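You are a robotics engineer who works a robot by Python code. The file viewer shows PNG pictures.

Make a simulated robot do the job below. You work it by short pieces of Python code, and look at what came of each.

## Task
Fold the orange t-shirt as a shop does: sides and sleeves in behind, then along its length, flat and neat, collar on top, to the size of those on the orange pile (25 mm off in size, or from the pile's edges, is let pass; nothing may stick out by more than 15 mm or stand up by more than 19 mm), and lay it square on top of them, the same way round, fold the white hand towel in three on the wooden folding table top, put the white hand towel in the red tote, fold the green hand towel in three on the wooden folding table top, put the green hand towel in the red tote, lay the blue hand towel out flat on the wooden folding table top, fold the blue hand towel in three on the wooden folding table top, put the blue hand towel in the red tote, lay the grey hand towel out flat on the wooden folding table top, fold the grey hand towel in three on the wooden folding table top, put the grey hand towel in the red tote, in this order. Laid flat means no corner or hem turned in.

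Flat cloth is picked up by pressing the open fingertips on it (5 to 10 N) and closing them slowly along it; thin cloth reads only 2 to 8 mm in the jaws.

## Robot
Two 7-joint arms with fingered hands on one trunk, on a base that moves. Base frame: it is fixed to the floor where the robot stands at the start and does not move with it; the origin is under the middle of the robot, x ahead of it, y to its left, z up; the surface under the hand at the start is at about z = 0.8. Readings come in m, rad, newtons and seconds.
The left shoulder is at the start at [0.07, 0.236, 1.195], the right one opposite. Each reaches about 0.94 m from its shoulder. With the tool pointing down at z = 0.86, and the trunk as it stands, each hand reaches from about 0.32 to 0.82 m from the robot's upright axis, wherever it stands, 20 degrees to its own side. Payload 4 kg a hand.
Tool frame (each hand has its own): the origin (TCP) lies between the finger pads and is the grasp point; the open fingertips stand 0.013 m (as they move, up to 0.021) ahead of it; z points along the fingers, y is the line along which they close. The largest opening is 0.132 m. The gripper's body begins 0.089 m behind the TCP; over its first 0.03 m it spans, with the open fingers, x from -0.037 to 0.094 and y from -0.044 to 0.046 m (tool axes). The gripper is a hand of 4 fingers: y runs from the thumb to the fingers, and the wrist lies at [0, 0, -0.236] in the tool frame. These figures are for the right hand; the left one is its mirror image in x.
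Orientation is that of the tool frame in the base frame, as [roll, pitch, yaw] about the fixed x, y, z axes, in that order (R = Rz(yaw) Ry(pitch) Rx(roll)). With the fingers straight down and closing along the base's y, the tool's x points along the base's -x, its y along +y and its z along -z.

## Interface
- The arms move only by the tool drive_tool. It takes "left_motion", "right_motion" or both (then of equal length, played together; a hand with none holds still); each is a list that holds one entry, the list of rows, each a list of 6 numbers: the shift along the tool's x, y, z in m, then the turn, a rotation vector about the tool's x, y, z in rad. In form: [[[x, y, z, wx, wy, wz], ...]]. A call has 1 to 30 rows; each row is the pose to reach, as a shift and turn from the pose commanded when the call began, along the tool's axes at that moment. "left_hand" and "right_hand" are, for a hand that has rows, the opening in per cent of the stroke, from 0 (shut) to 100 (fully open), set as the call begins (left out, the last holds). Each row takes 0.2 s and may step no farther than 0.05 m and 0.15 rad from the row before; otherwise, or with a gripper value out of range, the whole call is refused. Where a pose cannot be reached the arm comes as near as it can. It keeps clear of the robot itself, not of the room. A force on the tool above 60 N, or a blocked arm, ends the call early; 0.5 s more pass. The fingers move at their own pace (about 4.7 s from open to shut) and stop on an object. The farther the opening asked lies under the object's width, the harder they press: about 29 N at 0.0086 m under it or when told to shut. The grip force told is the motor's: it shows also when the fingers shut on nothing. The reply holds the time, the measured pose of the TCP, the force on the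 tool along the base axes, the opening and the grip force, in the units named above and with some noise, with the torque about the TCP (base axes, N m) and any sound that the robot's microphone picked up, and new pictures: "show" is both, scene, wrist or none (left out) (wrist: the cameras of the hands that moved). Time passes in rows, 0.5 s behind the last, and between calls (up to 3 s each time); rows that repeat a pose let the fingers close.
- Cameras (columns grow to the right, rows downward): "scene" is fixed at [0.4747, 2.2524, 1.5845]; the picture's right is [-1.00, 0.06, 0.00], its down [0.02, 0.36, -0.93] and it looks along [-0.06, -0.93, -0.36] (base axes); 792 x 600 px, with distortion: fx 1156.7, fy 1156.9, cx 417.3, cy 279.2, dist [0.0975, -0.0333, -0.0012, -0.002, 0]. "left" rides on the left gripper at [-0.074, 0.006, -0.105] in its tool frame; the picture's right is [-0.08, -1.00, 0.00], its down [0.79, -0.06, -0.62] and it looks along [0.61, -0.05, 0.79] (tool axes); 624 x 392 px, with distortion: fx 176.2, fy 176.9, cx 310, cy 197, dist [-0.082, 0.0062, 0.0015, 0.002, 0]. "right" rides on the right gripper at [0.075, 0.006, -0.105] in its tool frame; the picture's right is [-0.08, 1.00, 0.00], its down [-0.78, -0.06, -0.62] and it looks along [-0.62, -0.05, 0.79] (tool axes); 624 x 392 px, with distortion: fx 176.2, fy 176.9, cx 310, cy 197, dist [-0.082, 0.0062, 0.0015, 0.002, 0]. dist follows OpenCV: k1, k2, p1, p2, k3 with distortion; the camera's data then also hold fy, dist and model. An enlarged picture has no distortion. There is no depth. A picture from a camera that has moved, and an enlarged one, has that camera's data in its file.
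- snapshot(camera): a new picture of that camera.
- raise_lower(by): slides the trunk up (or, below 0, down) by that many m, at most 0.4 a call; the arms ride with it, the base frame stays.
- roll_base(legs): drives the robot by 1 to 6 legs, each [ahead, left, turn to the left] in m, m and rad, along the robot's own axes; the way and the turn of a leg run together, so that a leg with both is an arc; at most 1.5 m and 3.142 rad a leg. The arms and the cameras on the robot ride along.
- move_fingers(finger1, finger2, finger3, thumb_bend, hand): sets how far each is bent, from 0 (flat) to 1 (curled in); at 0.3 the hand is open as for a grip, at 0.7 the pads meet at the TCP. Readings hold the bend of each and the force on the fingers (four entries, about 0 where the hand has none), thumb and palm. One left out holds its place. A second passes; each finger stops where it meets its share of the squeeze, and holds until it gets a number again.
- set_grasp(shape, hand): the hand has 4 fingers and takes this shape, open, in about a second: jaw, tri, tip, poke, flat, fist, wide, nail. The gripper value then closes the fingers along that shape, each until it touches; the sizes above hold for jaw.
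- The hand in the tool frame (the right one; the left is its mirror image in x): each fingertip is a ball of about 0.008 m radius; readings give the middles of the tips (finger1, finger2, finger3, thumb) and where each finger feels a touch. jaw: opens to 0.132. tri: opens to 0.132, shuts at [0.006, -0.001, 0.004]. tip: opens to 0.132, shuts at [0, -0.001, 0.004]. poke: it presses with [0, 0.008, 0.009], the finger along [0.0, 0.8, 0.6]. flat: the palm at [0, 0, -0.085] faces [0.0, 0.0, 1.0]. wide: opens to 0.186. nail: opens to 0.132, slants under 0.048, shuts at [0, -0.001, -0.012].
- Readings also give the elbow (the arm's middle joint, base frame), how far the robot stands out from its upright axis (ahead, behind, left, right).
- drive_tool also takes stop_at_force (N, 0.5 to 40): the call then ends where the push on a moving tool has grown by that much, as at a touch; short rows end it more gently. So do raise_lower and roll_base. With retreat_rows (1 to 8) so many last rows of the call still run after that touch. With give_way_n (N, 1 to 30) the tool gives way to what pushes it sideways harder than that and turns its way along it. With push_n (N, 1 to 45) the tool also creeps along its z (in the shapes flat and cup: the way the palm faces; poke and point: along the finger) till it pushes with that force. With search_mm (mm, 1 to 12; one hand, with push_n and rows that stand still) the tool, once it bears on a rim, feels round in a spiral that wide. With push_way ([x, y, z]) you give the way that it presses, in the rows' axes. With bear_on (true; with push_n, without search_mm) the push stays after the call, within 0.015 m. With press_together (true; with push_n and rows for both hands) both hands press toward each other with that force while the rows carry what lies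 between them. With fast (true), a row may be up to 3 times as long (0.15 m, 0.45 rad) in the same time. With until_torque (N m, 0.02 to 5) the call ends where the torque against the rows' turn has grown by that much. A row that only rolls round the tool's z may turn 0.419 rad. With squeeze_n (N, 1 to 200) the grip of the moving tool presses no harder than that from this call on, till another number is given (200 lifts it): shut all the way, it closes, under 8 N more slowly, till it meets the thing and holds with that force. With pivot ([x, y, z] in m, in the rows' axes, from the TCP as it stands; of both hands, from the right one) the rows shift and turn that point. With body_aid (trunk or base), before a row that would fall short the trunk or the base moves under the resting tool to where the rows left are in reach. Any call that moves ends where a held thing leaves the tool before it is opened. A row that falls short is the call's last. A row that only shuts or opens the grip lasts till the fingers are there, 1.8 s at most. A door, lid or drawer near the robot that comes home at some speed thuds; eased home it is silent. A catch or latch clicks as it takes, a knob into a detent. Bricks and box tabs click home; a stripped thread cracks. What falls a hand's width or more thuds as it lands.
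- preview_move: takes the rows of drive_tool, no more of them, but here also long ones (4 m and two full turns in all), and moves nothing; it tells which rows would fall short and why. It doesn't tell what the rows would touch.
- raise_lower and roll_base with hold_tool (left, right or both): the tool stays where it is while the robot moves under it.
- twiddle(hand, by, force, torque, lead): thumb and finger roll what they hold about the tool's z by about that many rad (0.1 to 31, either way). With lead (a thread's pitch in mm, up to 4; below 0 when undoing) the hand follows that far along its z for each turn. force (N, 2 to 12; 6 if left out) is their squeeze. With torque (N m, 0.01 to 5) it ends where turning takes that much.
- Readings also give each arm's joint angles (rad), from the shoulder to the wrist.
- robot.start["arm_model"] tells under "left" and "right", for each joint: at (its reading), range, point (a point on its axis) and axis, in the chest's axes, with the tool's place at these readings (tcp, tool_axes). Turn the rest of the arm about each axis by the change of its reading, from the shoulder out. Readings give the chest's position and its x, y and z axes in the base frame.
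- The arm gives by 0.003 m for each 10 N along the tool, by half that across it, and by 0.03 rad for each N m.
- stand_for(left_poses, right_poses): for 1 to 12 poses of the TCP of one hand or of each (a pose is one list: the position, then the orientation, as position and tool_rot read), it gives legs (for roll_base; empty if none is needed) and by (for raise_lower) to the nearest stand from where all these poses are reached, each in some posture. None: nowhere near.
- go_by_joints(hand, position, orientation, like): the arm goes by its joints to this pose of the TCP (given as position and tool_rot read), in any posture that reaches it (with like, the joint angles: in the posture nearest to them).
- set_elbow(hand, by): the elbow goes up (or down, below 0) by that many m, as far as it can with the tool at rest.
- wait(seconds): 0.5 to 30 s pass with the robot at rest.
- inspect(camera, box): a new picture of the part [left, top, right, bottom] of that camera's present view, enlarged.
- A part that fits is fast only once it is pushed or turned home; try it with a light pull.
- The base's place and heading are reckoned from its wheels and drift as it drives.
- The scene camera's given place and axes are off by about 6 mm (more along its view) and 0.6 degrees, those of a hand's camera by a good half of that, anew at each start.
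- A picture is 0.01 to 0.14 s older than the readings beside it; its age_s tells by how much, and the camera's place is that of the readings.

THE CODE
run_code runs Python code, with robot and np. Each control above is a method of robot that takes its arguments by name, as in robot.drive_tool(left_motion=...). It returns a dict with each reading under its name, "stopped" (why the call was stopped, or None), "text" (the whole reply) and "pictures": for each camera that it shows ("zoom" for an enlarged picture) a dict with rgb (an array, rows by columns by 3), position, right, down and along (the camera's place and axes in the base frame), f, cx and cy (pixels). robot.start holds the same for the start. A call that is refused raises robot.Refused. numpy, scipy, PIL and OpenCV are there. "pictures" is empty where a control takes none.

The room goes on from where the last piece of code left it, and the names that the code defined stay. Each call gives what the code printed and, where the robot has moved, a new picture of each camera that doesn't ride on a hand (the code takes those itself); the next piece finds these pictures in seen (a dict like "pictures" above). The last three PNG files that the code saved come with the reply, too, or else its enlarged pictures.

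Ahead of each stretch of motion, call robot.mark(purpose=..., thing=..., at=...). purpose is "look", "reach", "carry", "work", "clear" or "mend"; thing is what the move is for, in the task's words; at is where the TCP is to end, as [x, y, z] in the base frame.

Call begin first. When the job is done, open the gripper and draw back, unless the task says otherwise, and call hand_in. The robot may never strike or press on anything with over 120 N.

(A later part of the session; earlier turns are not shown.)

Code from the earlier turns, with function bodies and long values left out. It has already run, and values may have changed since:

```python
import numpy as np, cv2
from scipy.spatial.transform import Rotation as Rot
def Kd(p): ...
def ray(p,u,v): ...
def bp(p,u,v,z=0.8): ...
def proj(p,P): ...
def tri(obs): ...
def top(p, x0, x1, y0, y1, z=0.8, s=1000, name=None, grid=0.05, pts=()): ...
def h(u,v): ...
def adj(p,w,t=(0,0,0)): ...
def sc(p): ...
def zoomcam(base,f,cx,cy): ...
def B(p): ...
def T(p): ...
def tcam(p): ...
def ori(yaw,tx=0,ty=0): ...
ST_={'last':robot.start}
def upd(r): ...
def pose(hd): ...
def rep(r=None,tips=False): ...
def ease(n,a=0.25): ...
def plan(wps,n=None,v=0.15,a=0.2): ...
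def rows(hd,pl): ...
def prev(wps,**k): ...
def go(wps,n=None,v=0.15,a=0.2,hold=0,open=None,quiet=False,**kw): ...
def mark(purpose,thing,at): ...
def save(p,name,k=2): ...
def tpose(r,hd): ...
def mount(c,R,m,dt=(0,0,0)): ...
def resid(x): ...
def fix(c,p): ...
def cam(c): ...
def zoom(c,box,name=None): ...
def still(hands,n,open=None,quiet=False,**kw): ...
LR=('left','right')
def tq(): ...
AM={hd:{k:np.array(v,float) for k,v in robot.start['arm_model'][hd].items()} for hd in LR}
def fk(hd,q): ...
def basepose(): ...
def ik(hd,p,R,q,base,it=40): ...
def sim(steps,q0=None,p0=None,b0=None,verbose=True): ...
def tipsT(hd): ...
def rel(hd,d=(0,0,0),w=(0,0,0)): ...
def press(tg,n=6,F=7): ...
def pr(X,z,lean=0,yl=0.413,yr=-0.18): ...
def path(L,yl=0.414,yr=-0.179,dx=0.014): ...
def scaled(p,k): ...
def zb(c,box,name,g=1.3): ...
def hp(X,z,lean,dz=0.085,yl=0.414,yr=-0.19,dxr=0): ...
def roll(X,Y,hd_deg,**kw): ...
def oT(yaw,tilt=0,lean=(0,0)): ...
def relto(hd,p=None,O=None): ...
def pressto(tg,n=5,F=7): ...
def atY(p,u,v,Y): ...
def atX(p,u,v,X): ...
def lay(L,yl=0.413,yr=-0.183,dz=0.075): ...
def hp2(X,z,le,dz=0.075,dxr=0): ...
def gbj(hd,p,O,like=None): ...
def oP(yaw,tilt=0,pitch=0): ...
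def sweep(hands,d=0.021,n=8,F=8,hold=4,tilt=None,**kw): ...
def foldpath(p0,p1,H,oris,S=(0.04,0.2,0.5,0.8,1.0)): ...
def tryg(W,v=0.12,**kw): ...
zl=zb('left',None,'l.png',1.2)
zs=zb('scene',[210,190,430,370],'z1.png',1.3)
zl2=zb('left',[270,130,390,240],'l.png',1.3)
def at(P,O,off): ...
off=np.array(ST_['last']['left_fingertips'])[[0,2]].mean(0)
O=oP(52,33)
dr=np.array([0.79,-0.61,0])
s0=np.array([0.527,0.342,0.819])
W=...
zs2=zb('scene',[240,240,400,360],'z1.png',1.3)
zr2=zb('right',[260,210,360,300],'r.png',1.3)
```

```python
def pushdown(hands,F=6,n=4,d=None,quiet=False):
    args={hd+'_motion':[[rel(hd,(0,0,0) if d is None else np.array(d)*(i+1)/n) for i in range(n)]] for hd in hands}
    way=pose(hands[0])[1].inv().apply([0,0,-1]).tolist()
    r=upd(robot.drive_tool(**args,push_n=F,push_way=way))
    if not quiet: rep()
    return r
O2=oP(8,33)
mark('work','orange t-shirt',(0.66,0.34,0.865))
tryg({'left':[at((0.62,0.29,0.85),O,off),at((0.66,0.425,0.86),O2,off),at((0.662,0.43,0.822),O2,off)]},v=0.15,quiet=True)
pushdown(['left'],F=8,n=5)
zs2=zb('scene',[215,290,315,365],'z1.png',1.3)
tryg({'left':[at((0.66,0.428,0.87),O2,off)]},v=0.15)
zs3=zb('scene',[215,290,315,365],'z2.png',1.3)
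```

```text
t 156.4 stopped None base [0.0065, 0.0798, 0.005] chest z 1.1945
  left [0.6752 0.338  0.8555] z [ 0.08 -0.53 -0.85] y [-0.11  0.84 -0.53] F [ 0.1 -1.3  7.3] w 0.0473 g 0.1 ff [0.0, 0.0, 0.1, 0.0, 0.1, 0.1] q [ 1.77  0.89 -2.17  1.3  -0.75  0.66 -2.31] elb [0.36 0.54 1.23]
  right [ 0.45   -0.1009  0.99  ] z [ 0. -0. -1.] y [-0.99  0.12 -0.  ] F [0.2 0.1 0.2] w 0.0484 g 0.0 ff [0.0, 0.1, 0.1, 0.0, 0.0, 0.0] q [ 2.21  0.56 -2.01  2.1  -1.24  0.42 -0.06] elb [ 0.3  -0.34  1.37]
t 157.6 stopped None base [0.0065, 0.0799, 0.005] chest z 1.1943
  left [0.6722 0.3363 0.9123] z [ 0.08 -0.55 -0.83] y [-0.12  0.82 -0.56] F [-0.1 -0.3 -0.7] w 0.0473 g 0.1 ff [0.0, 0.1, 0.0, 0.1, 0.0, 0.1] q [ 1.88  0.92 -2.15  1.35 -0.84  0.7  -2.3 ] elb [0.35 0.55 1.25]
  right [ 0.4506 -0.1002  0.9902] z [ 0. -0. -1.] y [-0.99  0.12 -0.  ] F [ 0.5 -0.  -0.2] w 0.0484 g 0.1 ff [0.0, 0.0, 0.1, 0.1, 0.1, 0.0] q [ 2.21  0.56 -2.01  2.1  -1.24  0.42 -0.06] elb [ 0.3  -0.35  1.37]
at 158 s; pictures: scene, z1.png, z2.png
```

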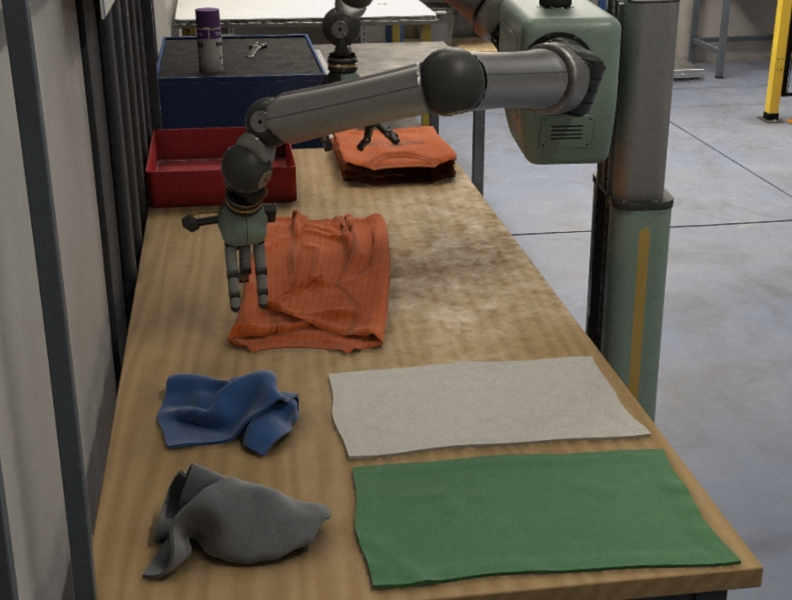

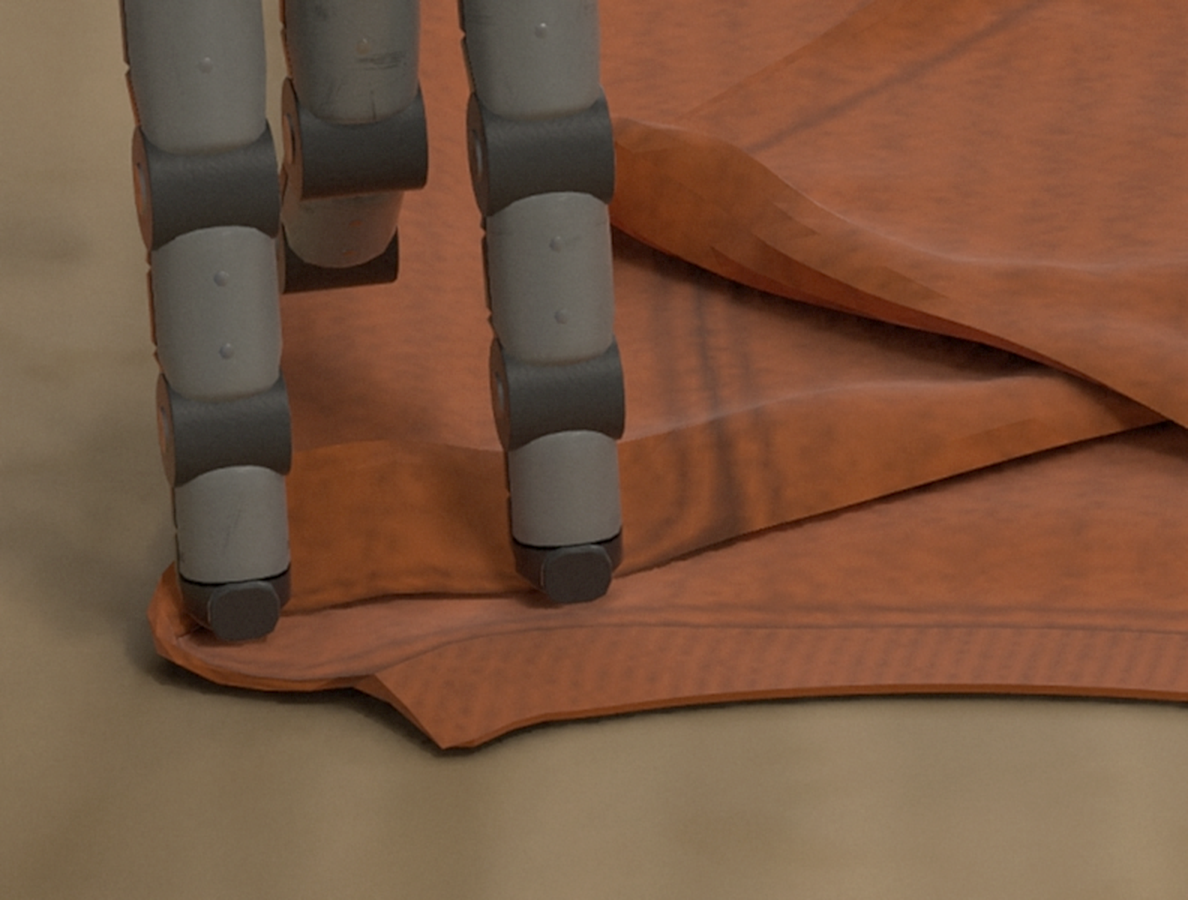

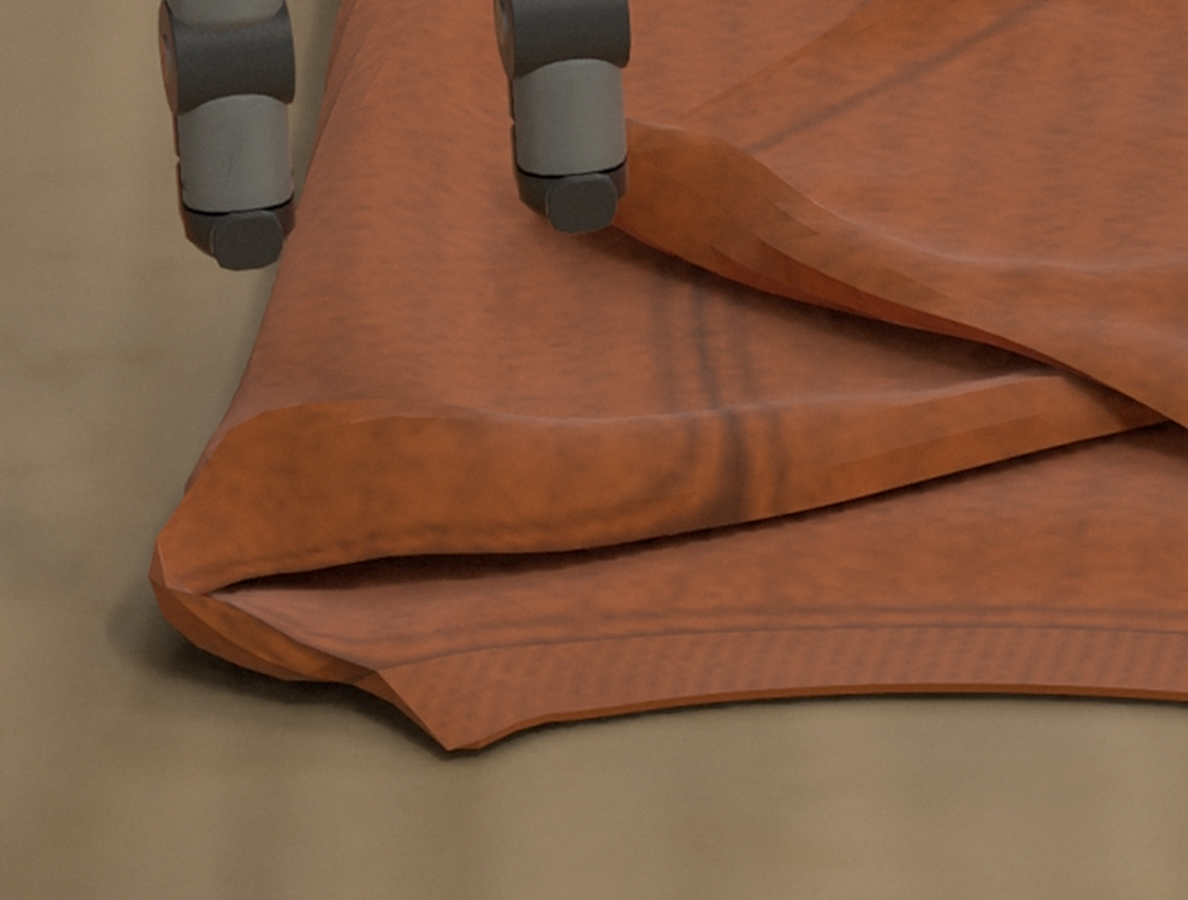

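```python
zs=zb('scene',[210,190,430,370],'z1.png',1.3);zr=zb('right',None,'r.png',1.2)
print('hem R',[bp(zr,*a,0.807).round(3) for a in((353,149),(400,133),(700,101),(731,110),(690,112))])
import itertools,time
def score(steps,base,seedL=(2.1,0.8,-2.2,1.9,-1.1,0.2,0.0),seedR=(2.1,0.6,-2.1,1.9,-1.1,0.2,-1.0),sub=3):
    q={'left':np.array(seedL),'right':np.array(seedR)};worst=0;marg=9;gap=9;prevs=None
    for st in steps:
        for f in ([1] if prevs is None else np.linspace(0,1,sub+1)[1:]):
            pts={}
            for hd in st:
                p,R=st[hd];p=np.array(p,float)
                if prevs is not None:
                    p0,R0=prevs[hd];p=np.array(p0)+(p-np.array(p0))*f;R=Rot.from_rotvec((R*R0.inv()).as_rotvec()*f)*R0
                q[hd],e,pt=ik(hd,p,R,q[hd],base,it=60 if prevs is None else 25);worst=max(worst,e)
                lo,hi=AM[hd]['range'].T;marg=min(marg,np.minimum(q[hd]-lo,hi-q[hd]).min())
                ch=np.array([pt[3],pt[4],pt[5],p]);pts[hd]=np.concatenate([np.linspace(ch[i],ch[i+1],6) for i in range(3)])
            if len(pts)==2: gap=min(gap,np.linalg.norm(pts['left'][:,None]-pts['right'][None],axis=2).min())
            if worst>0.03: return worst,marg,gap,q
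        prevs=st
    return worst,marg,gap,q
O173=oP(173)
stepsL2=[{'left':((0.367,-0.15,0.815),O173),'right':((0.605,-0.18,0.815),O173)},
 {'left':((0.40,0.15,1.08),O173),'right':((0.64,0.12,1.08),O173)},
 {'left':((0.44,0.43,0.84),O173),'right':((0.68,0.40,0.84),O173)}]
t=time.time();res=[]
for Y,hh,z in itertools.product((-0.3,-0.2,-0.1,0.0,0.1),(0,15,30,45),(1.1,1.2)):
    res.append((score(stepsL2,[0.02,Y,hh,z])[:3],(Y,hh,z)))
res.sort(key=lambda a:a[0][0]);print(time.time()-t)
for a in res[:6]: print(np.round(a[0],3),a[1])
```

```text
hem R [array([ 0.63 , -0.202,  0.807]), array([ 0.59 , -0.202,  0.807]), array([ 0.385, -0.174,  0.807]), array([ 0.365, -0.166,  0.807]), array([ 0.392, -0.169,  0.807])]
0.8619523048400879
[0.03  0.02  0.177] (0.1, 0, 1.1)
[0.032 0.02  0.177] (0.1, 0, 1.2)
[0.032 0.02  0.134] (0.0, 0, 1.1)
[0.033 0.02  0.145] (-0.2, 30, 1.2)
[0.035 0.02  0.16 ] (-0.2, 45, 1.2)
[0.038 0.02  0.124] (-0.1, 15, 1.1)
at 158 s; pictures: z1.png, r.png
```

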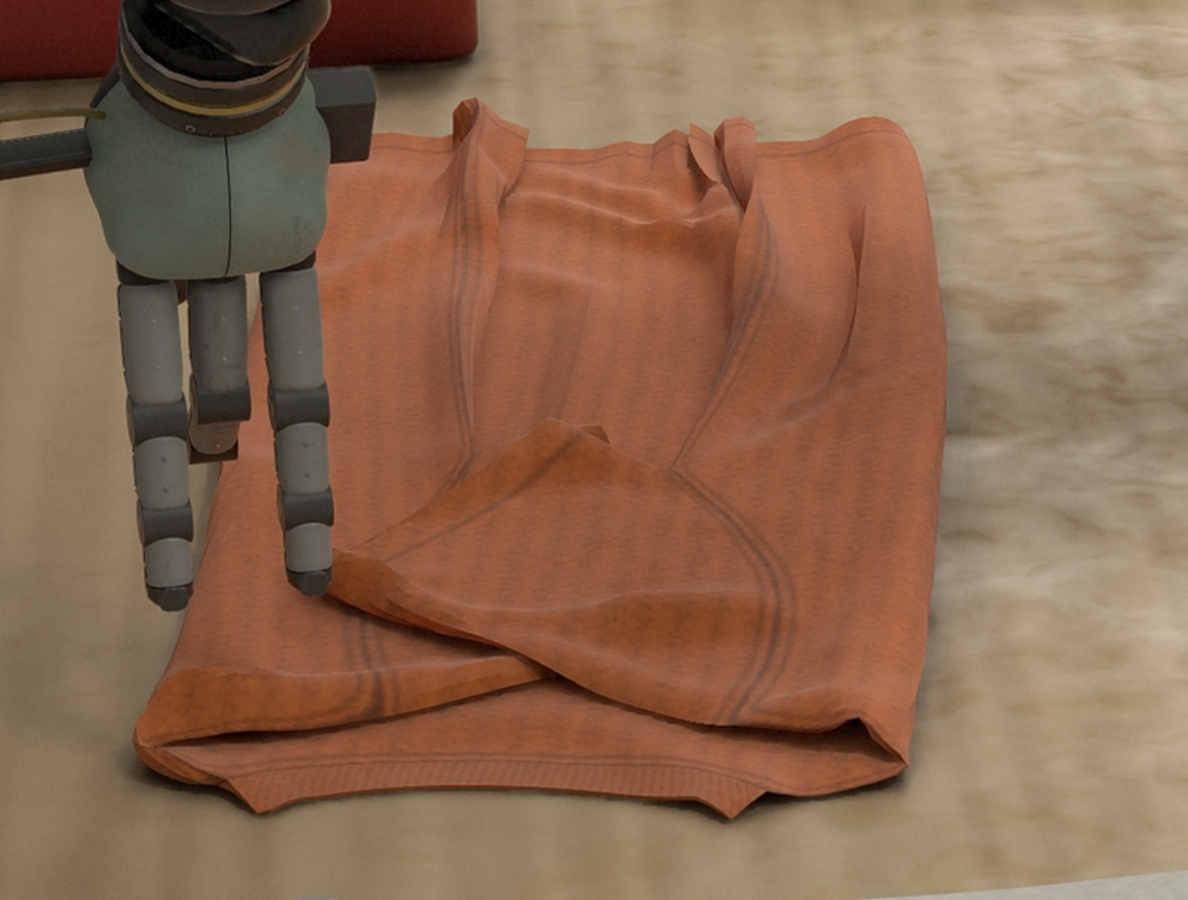

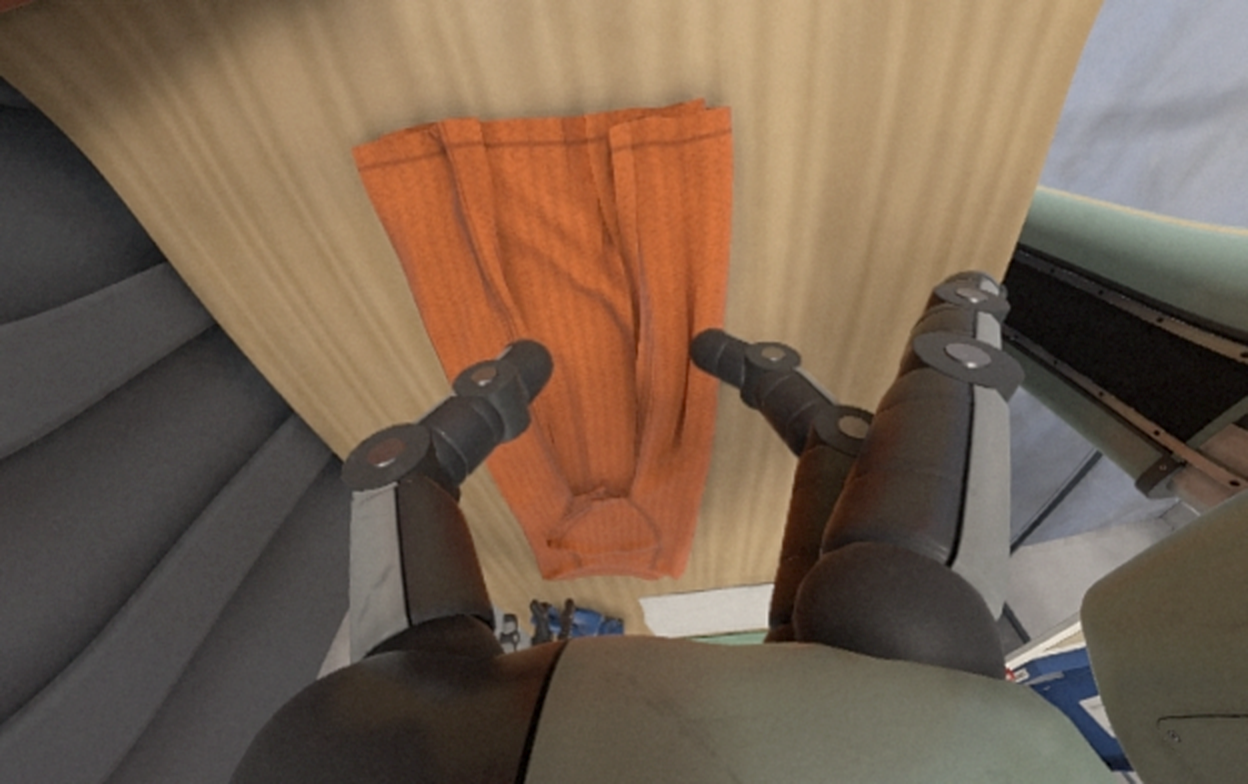

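```python
def search(steps,Xs,Ys,Hs,Zs,n=6,**k):
    res=[]
    for X,Y,hh,z in itertools.product(Xs,Ys,Hs,Zs):
        s_=score(steps,[X,Y,hh,z],**k);res.append((s_[:3],(X,round(Y,2),hh,z),s_[3]))
    res.sort(key=lambda a:(round(a[0][0]/0.002),-a[0][1]))
    for a in res[:n]: print(np.round(a[0],3),a[1],{h_:a[2][h_].round(1).tolist() for h_ in steps[0]})
    return res
def two(pl,pr,O,O2=None): return {'left':(pl,O),'right':(pr,O2 or O)}
print('left near')
search([two((0.367,-0.15,0.815),(0.605,-0.18,0.815),O173),two((0.39,0.05,1.0),(0.63,0.02,1.0),O173)],(-0.1,-0.04,0.02),np.arange(-0.5,0.01,0.1),(10,25,40),(1.1,1.2,1.3));
search([two((0.415,0.25,1.0),(0.655,0.22,1.0),O173),two((0.44,0.43,0.84),(0.68,0.40,0.84),O173)],(-0.04,0.02),np.arange(-0.1,0.41,0.1),(10,25,40),(1.1,1.2,1.3));
print('left far')
search([two((0.605,-0.18,0.815),(0.367,-0.15,0.815),O173),two((0.63,0.02,1.0),(0.39,0.05,1.0),O173)],(-0.1,-0.04,0.02),np.arange(-0.2,0.31,0.1),(-10,-25,-40),(1.1,1.2,1.3));
search([two((0.655,0.22,1.0),(0.415,0.25,1.0),O173),two((0.68,0.40,0.84),(0.44,0.43,0.84),O173)],(-0.04,0.02),np.arange(0.2,0.71,0.1),(-10,-25,-40),(1.1,1.2,1.3));
```

```text
left near
[0.    0.206 0.202] (0.02, np.float64(-0.2), 25, 1.3) {'left': [1.9, 0.4, -2.0, 2.0, -1.2, 0.2, 1.0], 'right': [1.9, 0.0, -2.2, 1.0, -1.2, 0.6, -1.5]}
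[0.    0.197 0.191] (0.02, np.float64(-0.2), 25, 1.2) {'left': [2.1, 0.4, -1.9, 2.0, -1.3, 0.4, 1.0], 'right': [2.0, -0.0, -2.2, 1.0, -1.2, 0.7, -1.6]}
[0.    0.193 0.205] (0.02, np.float64(-0.3), 40, 1.3) {'left': [1.9, 0.2, -2.0, 1.7, -1.2, 0.3, 0.6], 'right': [1.8, 0.1, -2.2, 1.0, -1.2, 0.6, -1.5]}
[0.    0.192 0.189] (0.02, np.float64(-0.1), 10, 1.3) {'left': [1.9, 0.4, -1.9, 2.2, -1.2, 0.1, 1.4], 'right': [1.9, -0.1, -2.2, 1.0, -1.1, 0.6, -1.7]}
[0.    0.185 0.193] (0.02, np.float64(-0.3), 40, 1.2) {'left': [2.1, 0.2, -2.0, 1.7, -1.2, 0.5, 0.6], 'right': [2.0, 0.1, -2.3, 0.9, -1.3, 0.8, -1.5]}
[0.    0.173 0.18 ] (0.02, np.float64(-0.1), 10, 1.2) {'left': [2.1, 0.5, -1.8, 2.2, -1.3, 0.4, 1.4], 'right': [2.0, -0.1, -2.2, 1.0, -1.2, 0.8, -1.7]}
[0.    0.213 0.179] (0.02, np.float64(0.2), 25, 1.2) {'left': [1.9, 0.2, -2.1, 1.8, -1.0, 0.2, 1.0], 'right': [1.7, -0.0, -2.4, 0.8, -1.1, 0.6, -1.7]}
[0.    0.177 0.153] (0.02, np.float64(0.3), 10, 1.2) {'left': [1.9, 0.3, -2.1, 2.0, -1.1, 0.1, 1.3], 'right': [1.7, -0.2, -2.4, 0.7, -1.0, 0.7, -1.8]}
[0.    0.169 0.189] (0.02, np.float64(0.1), 40, 1.2) {'left': [1.9, 0.0, -2.2, 1.5, -1.0, 0.3, 0.7], 'right': [1.7, 0.1, -2.4, 0.8, -1.1, 0.6, -1.6]}
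[0.    0.144 0.148] (0.02, np.float64(0.3), 10, 1.1) {'left': [2.1, 0.3, -2.0, 2.0, -1.1, 0.3, 1.4], 'right': [1.9, -0.2, -2.4, 0.8, -1.1, 0.8, -1.8]}
[0.    0.119 0.161] (0.02, np.float64(0.2), 25, 1.3) {'left': [1.7, 0.1, -2.2, 1.6, -0.9, 0.1, 0.9], 'right': [1.5, -0.1, -2.4, 0.5, -1.0, 0.7, -1.7]}
[0.    0.118 0.172] (0.02, np.float64(0.1), 40, 1.3) {'left': [1.6, -0.0, -2.2, 1.3, -0.9, 0.2, 0.6], 'right': [1.5, 0.0, -2.4, 0.5, -1.0, 0.7, -1.6]}
left far
[0.    0.072 0.154] (0.02, np.float64(0.0), -10, 1.2) {'left': [2.0, 0.3, -2.0, 1.4, -1.4, 0.5, 1.1], 'right': [2.2, -0.1, -1.8, 1.8, -1.1, 0.5, -1.2]}
[0.    0.047 0.133] (0.02, np.float64(0.1), -25, 1.3) {'left': [1.8, 0.5, -1.9, 1.5, -1.4, 0.2, 1.3], 'right': [2.0, -0.2, -1.9, 1.8, -1.1, 0.3, -1.5]}
[0.    0.038 0.197] (0.02, np.float64(0.0), -25, 1.2) {'left': [2.1, 0.7, -2.1, 1.7, -1.4, 0.4, 1.2], 'right': [2.2, -0.4, -1.7, 1.6, -1.2, 0.6, -1.4]}
[0.    0.037 0.165] (0.02, np.float64(0.0), -25, 1.1) {'left': [2.4, 0.6, -2.2, 1.6, -1.4, 0.7, 1.1], 'right': [2.4, -0.3, -1.7, 1.5, -1.2, 0.8, -1.5]}
[0.    0.037 0.136] (0.02, np.float64(0.0), -10, 1.1) {'left': [2.2, 0.2, -2.1, 1.3, -1.4, 0.7, 1.0], 'right': [2.4, -0.1, -1.7, 1.8, -1.2, 0.8, -1.3]}
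[0.    0.036 0.126] (0.02, np.float64(-0.1), -10, 1.1) {'left': [2.3, 0.4, -2.2, 1.4, -1.4, 0.7, 0.9], 'right': [2.4, -0.4, -1.7, 1.4, -1.2, 0.8, -1.3]}
[0.    0.02  0.089] (0.02, np.float64(0.3), -10, 1.1) {'left': [2.0, 0.4, -2.2, 1.3, -1.2, 0.5, 0.9], 'right': [2.0, -0.4, -1.8, 1.4, -1.2, 0.4, -1.4]}
[0.    0.02  0.137] (0.02, np.float64(0.3), -10, 1.2) {'left': [1.8, 0.4, -2.2, 1.2, -1.1, 0.4, 0.9], 'right': [1.5, -0.4, -1.7, 1.3, -1.4, 0.0, -1.6]}
[0.    0.02  0.125] (0.02, np.float64(0.4), -25, 1.1) {'left': [2.1, 0.6, -2.3, 1.5, -1.2, 0.4, 1.2], 'right': [1.9, -0.4, -1.7, 1.4, -1.4, 0.3, -1.6]}
[0.003 0.02  0.136] (0.02, np.float64(0.3), -10, 1.3) {'left': [1.6, 0.3, -2.2, 1.1, -1.0, 0.3, 0.9], 'right': [1.2, -0.4, -1.7, 1.1, -1.4, -0.3, -1.8]}
[0.003 0.02  0.172] (0.02, np.float64(0.4), -25, 1.2) {'left': [1.8, 0.6, -2.2, 1.4, -1.1, 0.3, 1.1], 'right': [1.5, -0.4, -1.7, 1.3, -1.4, 0.0, -1.7]}
[0.003 0.02  0.129] (0.02, np.float64(0.5), -25, 1.3) {'left': [1.6, 0.3, -2.2, 1.0, -1.0, 0.3, 1.1], 'right': [1.7, -0.3, -2.2, 1.5, -1.0, 0.1, -1.7]}
at 158 s; pictures: none, as the robot has not moved
```

```python
mark('reach','orange t-shirt',(0.369,-0.145,0.815))
roll(0.015,-0.17,25)
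tryg({'left':[((0.40,0.10,0.98),oP(100,10)),((0.369,-0.145,0.875),oP(173,1.5))],'right':[((0.56,-0.15,0.96),oP(145,0)),((0.604,-0.179,0.875),oP(173,1.5))]},v=0.23,open=42)
zl=zb('left',None,'l.png',1.2);zr=zb('right',None,'r.png',1.2)
```

```text
t 159.9 stopped None base [0.0319, -0.1732, 0.517] chest z 1.1944
  left [0.4634 0.3701 0.9125] z [ 0.34 -0.44 -0.83] y [-0.5   0.66 -0.56] F [ 0.1  0.3 -0.5] w 0.0473 g 0.0 ff [0.0, 0.0, 0.1, 0.1, 0.1, 0.0] q [ 1.88  0.92 -2.15  1.34 -0.84  0.7  -2.3 ] elb [0.08 0.4  1.25]
  right [ 0.4846 -0.1192  0.9901] z [-0. -0. -1.] y [-0.92 -0.39  0.  ] F [ 0.1  0.1 -0.1] w 0.0484 g 0.0 ff [0.0, 0.1, 0.0, 0.0, 0.1, 0.0] q [ 2.21  0.56 -2.    2.1  -1.24  0.42 -0.06] elb [ 0.48 -0.4   1.37]
base now [ 1.6000e-02 -1.7500e-01  2.4372e+01  1.1940e+00]
Traceback (most recent call last):
  File "code74", line 4, in <module>
    tryg({'left':[((0.40,0.10,0.98),oP(100,10)),((0.369,-0.145,0.875),oP(173,1.5))],'right':[((0.56,-0.15,0.96),oP(145,0)),((0.604,-0.179,0.875),oP(173,1.5))]},v=0.23,open=42)
    ~~~~^^^^^^^^^^^^^^^^^^^^^^^^^^^^^^^^^^^^^^^^^^^^^^^^^^^^^^^^^^^^^^^^^^^^^^^^^^^^^^^^^^^^^^^^^^^^^^^^^^^^^^^^^^^^^^^^^^^^^^^^^^^^^^^^^^^^^^^^^^^^^^^^^^^^^^^^^^^^^^^^^^^^^^^
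  File "code65", line 5, in tryg
    return go(W,v=v,**kw)
  File "code7", line 61, in go
    r=upd(robot.drive_tool(**args,**kw))
          ~~~~~~~~~~~~~~~~^^^^^^^^^^^^^
Refused: row 5 steps farther than a row can; nothing moved
at 160 s; pictures: scene
```

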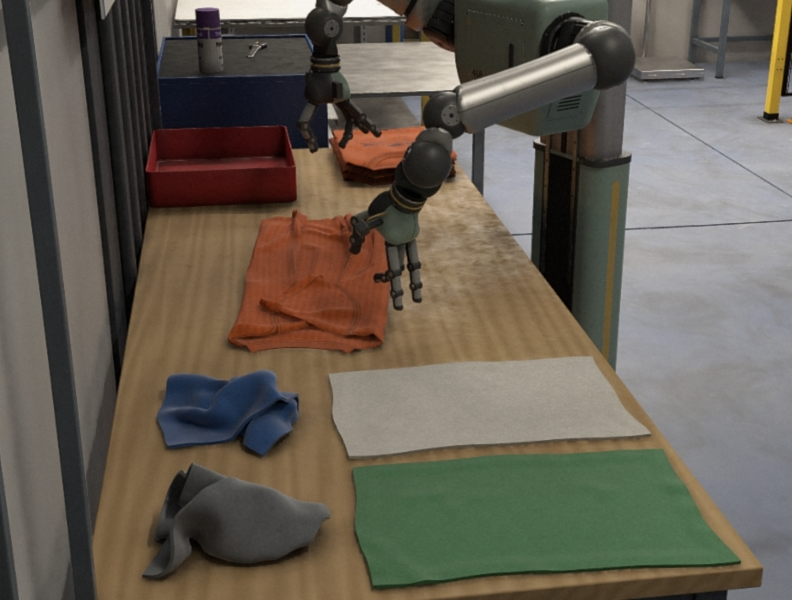

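```python
_plan0=plan
def plan(wps,n=None,v=0.15,a=0.2):
    pl=_plan0(wps,n,v,a);n=len(next(iter(pl.values())))
    while True:
        ok=True
        for hd,L in pl.items():
            L=[pose(hd)]+L
            for (p,R),(q,Q) in zip(L[:-1],L[1:]):
                if np.linalg.norm(q-p)>0.049 or (R.inv()*Q).magnitude()>0.147: ok=False
        if ok: return pl
        n+=1
        if n>30: raise RuntimeError('too long for one call')
        pl=_plan0(wps,n,v,a)
tryg({'left':[((0.40,0.10,0.98),oP(100,10)),((0.369,-0.145,0.875),oP(173,1.5))],'right':[((0.56,-0.15,0.96),oP(145,0)),((0.604,-0.179,0.875),oP(173,1.5))]},v=0.23,open=42)
zl=zb('left',None,'l.png',1.2);zr=zb('right',None,'r.png',1.2)
```

```text
t 165.1 stopped None base [0.0319, -0.1733, 0.517] chest z 1.1949
  left [ 0.3689 -0.1445  0.8754] z [ 0.    0.02 -1.  ] y [-0.12 -0.99 -0.02] F [0.  0.  0.5] w 0.0546 g 0.0 ff [0.0, 0.0, 0.1, 0.0, 0.0, 0.0] q [ 1.84 -0.19 -1.8   1.86 -1.25  0.18  1.5 ] elb [0.32 0.11 1.28]
  right [ 0.604  -0.1784  0.875 ] z [ 0.    0.02 -1.  ] y [-0.12 -0.99 -0.02] F [0.5 0.3 0.5] w 0.055 g 0.2 ff [0.0, 0.0, 0.0, 0.0, 0.0, 0.0] q [ 1.99  0.69 -2.21  1.8  -1.12  0.23 -1.53] elb [ 0.5  -0.43  1.3 ]
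at 165 s; pictures: scene, l.png, r.png
```

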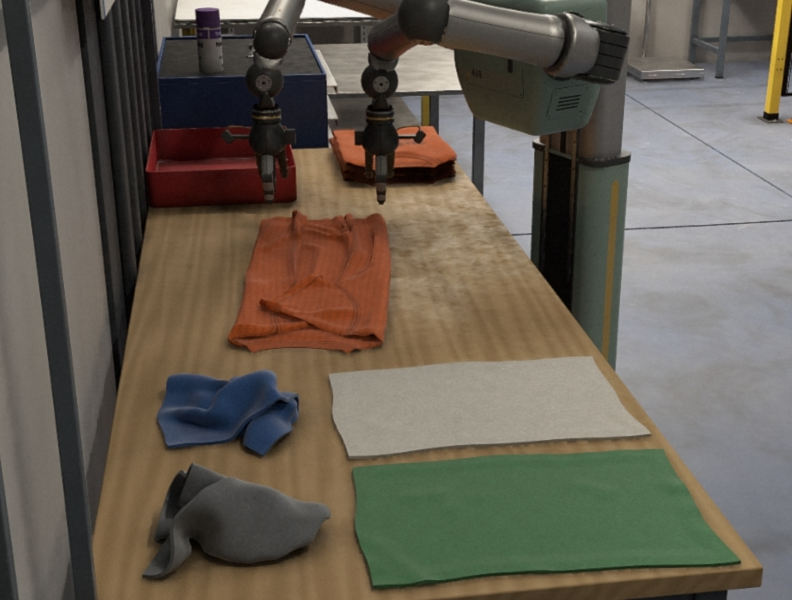

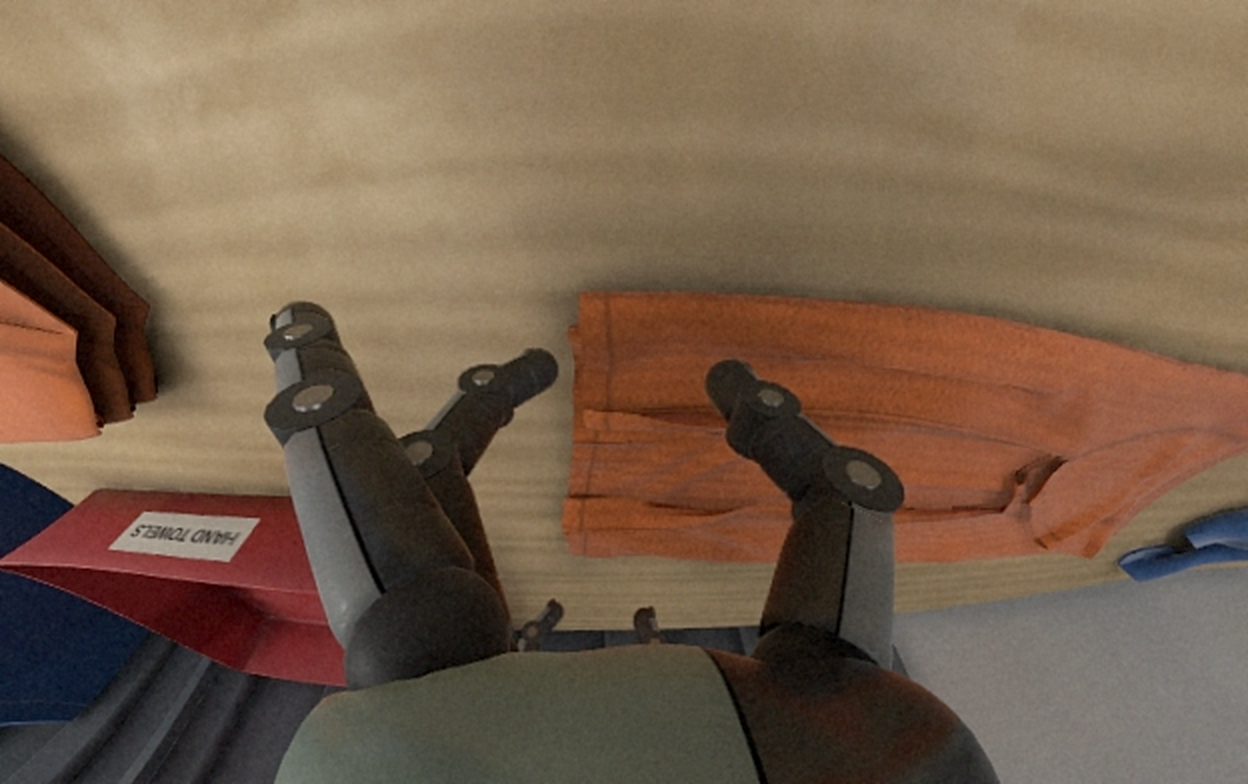

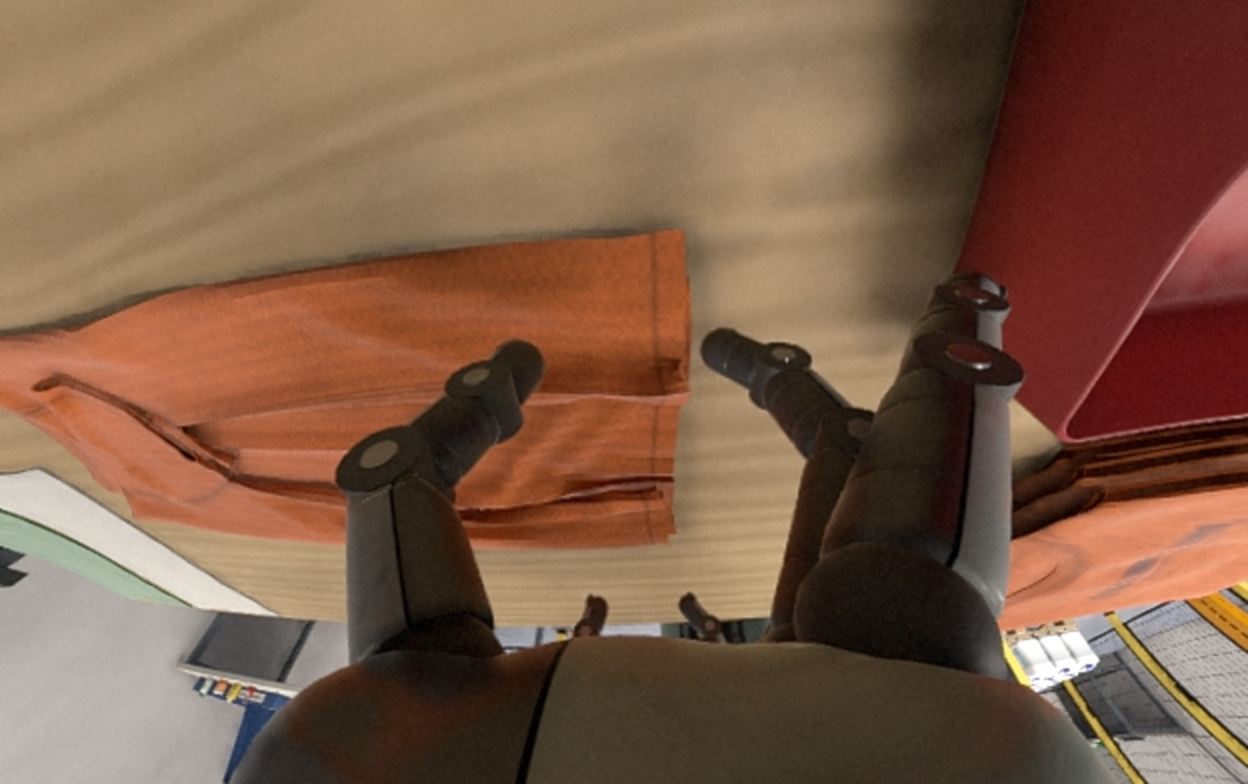

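```python
print('L',[bp(zl,*a,0.808).round(4) for a in((581,293),(570,327),(573,350),(580,345),(720,294),(900,306),(577,556))])
print('R',[bp(zr,*a,0.807).round(4) for a in((683,230),(689,280),(690,330),(560,240),(400,257),(668,543))])
print('tote',bp(zr,960,268,0.802).round(3),bp(zr,1020,20,0.802).round(3))
print('pile L',[bp(zl,*a,z).round(3) for a,z in(((150,305),.808),((77,335),.848),((100,432),.855),((157,399),.81))])
zl2=zb('left',[255,130,375,230],'l.png',1.3);zr2=zb('right',[260,100,380,210],'r.png',1.3)
```

```text
L [array([ 0.3616, -0.1655,  0.808 ]), array([ 0.3803, -0.1733,  0.808 ]), array([ 0.3946, -0.1734,  0.808 ]), array([ 0.3917, -0.1691,  0.808 ]), array([ 0.3656, -0.0939,  0.808 ]), array([0.3753, 0.0109, 0.808 ]), array([ 0.6256, -0.1986,  0.808 ])]
R [array([ 0.627 , -0.2108,  0.807 ]), array([ 0.6025, -0.2114,  0.807 ]), array([ 0.5743, -0.2095,  0.807 ]), array([ 0.6336, -0.1532,  0.807 ]), array([ 0.6438, -0.0701,  0.807 ]), array([ 0.3534, -0.1723,  0.807 ])]
tote [ 0.585 -0.354  0.802] [ 0.689 -0.352  0.802]
pile L [array([ 0.343, -0.419,  0.808]), array([ 0.34 , -0.418,  0.848]), array([ 0.398, -0.459,  0.855]), array([ 0.408, -0.474,  0.81 ])]
at 165 s; pictures: l.png, r.png
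```

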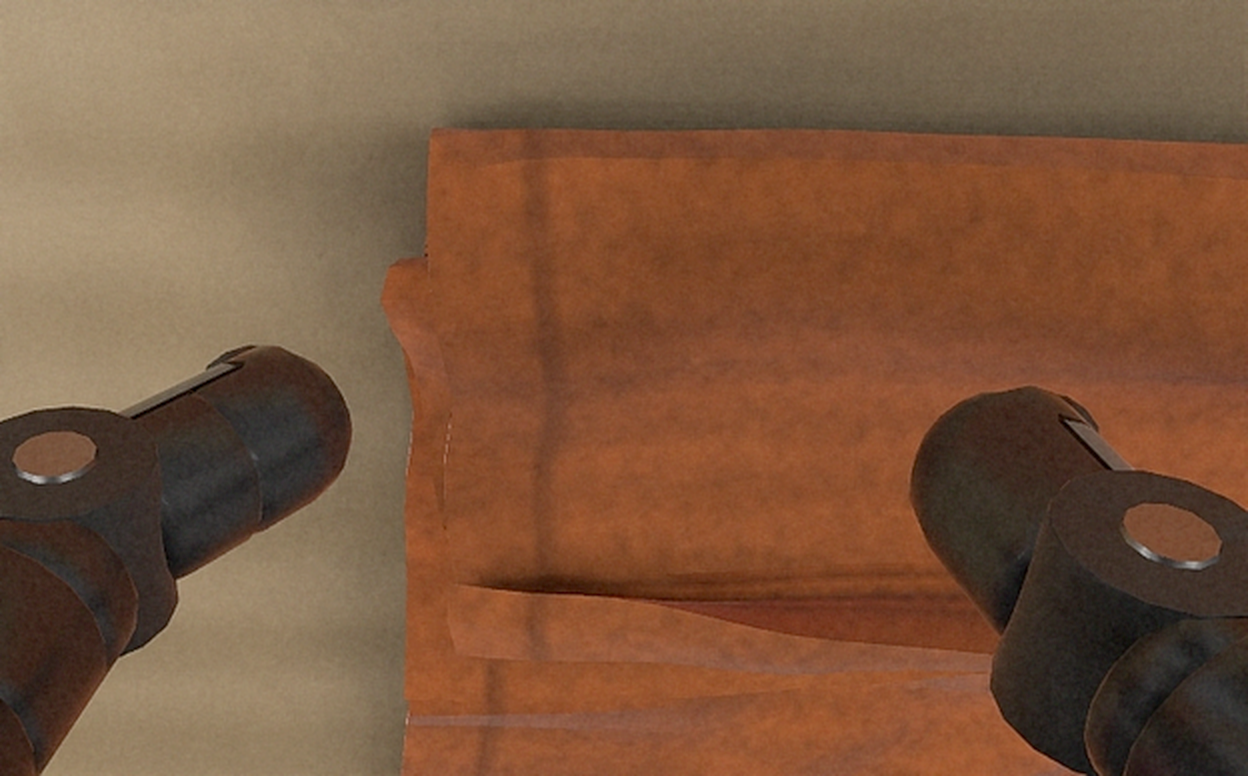

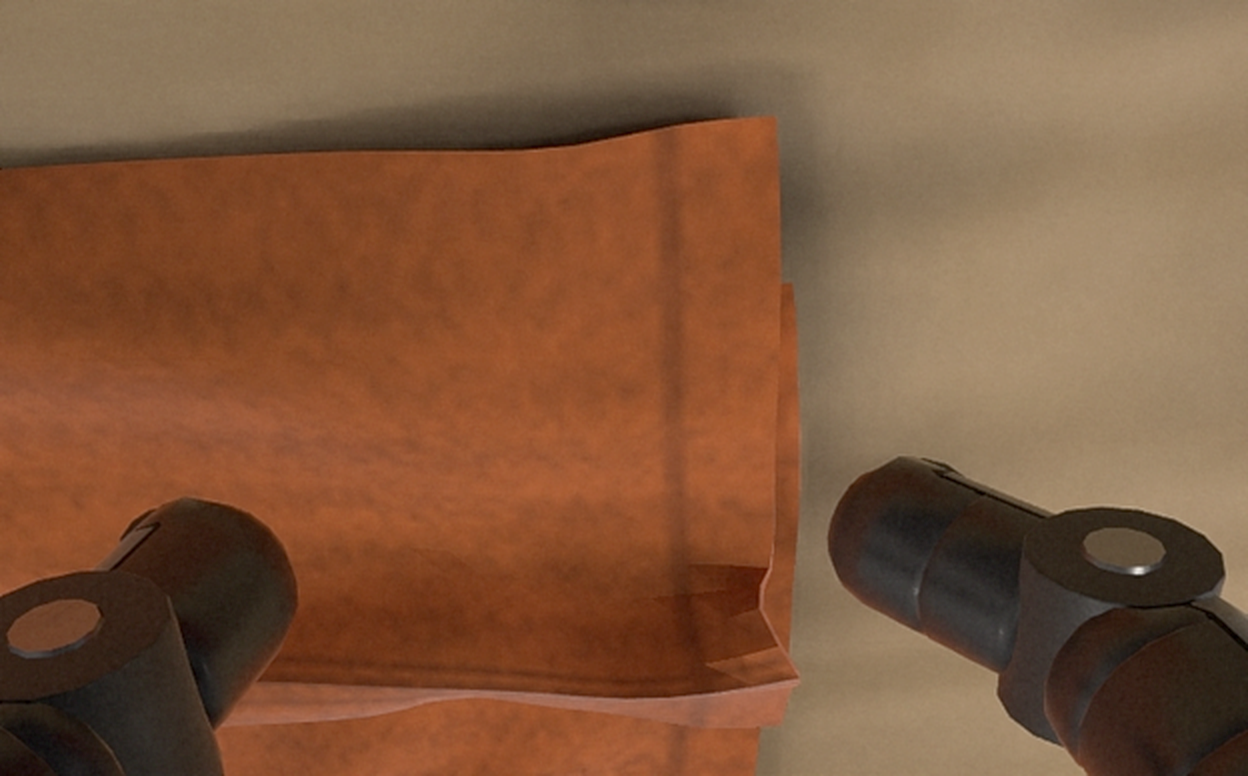

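```python
O=oP(173,2.7)
tryg({'left':[((0.388,-0.152,0.845),O),((0.391,-0.1535,0.823),O)],'right':[((0.600,-0.189,0.845),O),((0.5995,-0.1905,0.823),O)]},v=0.1,quiet=True)
pressto({'left':(None,O),'right':(None,O)},n=5,F=8);
```

```text
t 168.0 stopped None base [0.0319, -0.1733, 0.517] chest z 1.195
  left [ 0.3909 -0.1532  0.8159] z [ 0.01  0.05 -1.  ] y [-0.12 -0.99 -0.05] F [0.2 0.1 8.5] w 0.0552 g 0.0 ff [0.1, 4.9, 0.0, 0.0, 0.1, 0.0] q [ 1.76 -0.29 -1.94  1.7  -1.18  0.11  1.43] elb [0.33 0.09 1.25]
  right [ 0.5992 -0.19    0.8143] z [ 0.01  0.04 -1.  ] y [-0.12 -0.99 -0.05] F [-1.  -0.6  7.9] w 0.0554 g 0.0 ff [0.0, 7.1, 0.0, 0.0, 0.1, 0.0] q [ 1.84  0.74 -2.18  1.79 -1.06  0.09 -1.58] elb [ 0.51 -0.45  1.25]
   left tool torque [-0.1  -0.03 -0.02] tool F [ 0.2 -0.5 -8.5]
   right tool torque [-0.21 -0.    0.01] tool F [-0.8  0.4 -7.9]
at 168 s; pictures: scene
```

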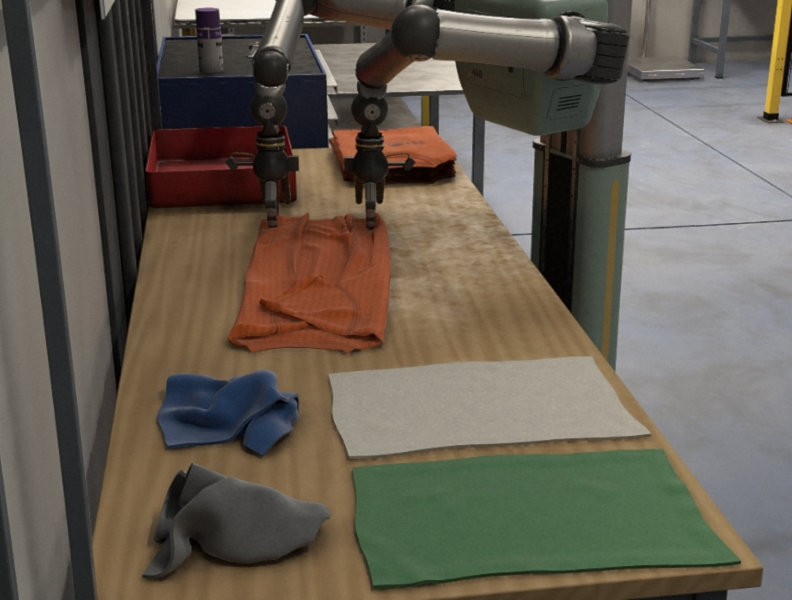

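```python
rep()
print(basepose())
```

```text
t 168.0 stopped None base [0.0319, -0.1733, 0.517] chest z 1.195
  left [ 0.3909 -0.1532  0.8159] z [ 0.01  0.05 -1.  ] y [-0.12 -0.99 -0.05] F [0.2 0.1 8.5] w 0.0552 g 0.0 ff [0.1, 4.9, 0.0, 0.0, 0.1, 0.0] q [ 1.76 -0.29 -1.94  1.7  -1.18  0.11  1.43] elb [0.33 0.09 1.25]
  right [ 0.5992 -0.19    0.8143] z [ 0.01  0.04 -1.  ] y [-0.12 -0.99 -0.05] F [-1.  -0.6  7.9] w 0.0554 g 0.0 ff [0.0, 7.1, 0.0, 0.0, 0.1, 0.0] q [ 1.84  0.74 -2.18  1.79 -1.06  0.09 -1.58] elb [ 0.51 -0.45  1.25]
[ 1.59089467e-02 -1.75491896e-01  2.43719180e+01  1.19500000e+00]
at 168 s; pictures: none, as the robot has not moved
```

```python
r=sweep(LR,d=0.026,n=10,tilt={'left':-0.3,'right':-1.0})
a=zb('left',[235,125,385,240],'a.png');b=zb('right',[235,120,385,235],'b.png')
```

```text
t 171.3 stopped None base [0.032, -0.1733, 0.517] chest z 1.195
  left [ 0.3942 -0.1275  0.8166] z [ 0.01  0.04 -1.  ] y [-0.12 -0.99 -0.04] F [-0.5  0.3  5.8] w 0.0029 g 29.0 ff [0.0, 0.1, 0.1, 0.1, 0.0, 0.0] q [ 1.76 -0.22 -1.95  1.75 -1.17  0.1   1.4 ] elb [0.32 0.11 1.25]
    tips [[-0.0223, 0.098, -0.0075], [0.0006, 0.0069, 0.0061], [0.0226, 0.0978, -0.0084], [0.0003, -0.0133, 0.0027]] [0.06, 0.71, 0.07, 0.67]
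  right [ 0.6031 -0.1625  0.8145] z [ 0.01  0.03 -1.  ] y [-0.12 -0.99 -0.03] F [0.1 0.9 7.1] w 0.0022 g 28.8 ff [0.0, 0.1, 0.0, 0.1, 0.1, 0.1] q [ 1.82  0.66 -2.16  1.74 -1.08  0.11 -1.55] elb [ 0.52 -0.42  1.25]
    tips [[0.0231, 0.0986, -0.0086], [-0.0009, 0.0063, 0.0059], [-0.0233, 0.0981, -0.0091], [-0.0003, -0.0124, 0.002]] [0.05, 0.71, 0.05, 0.67]
at 172 s; pictures: scene, a.png, b.png
```

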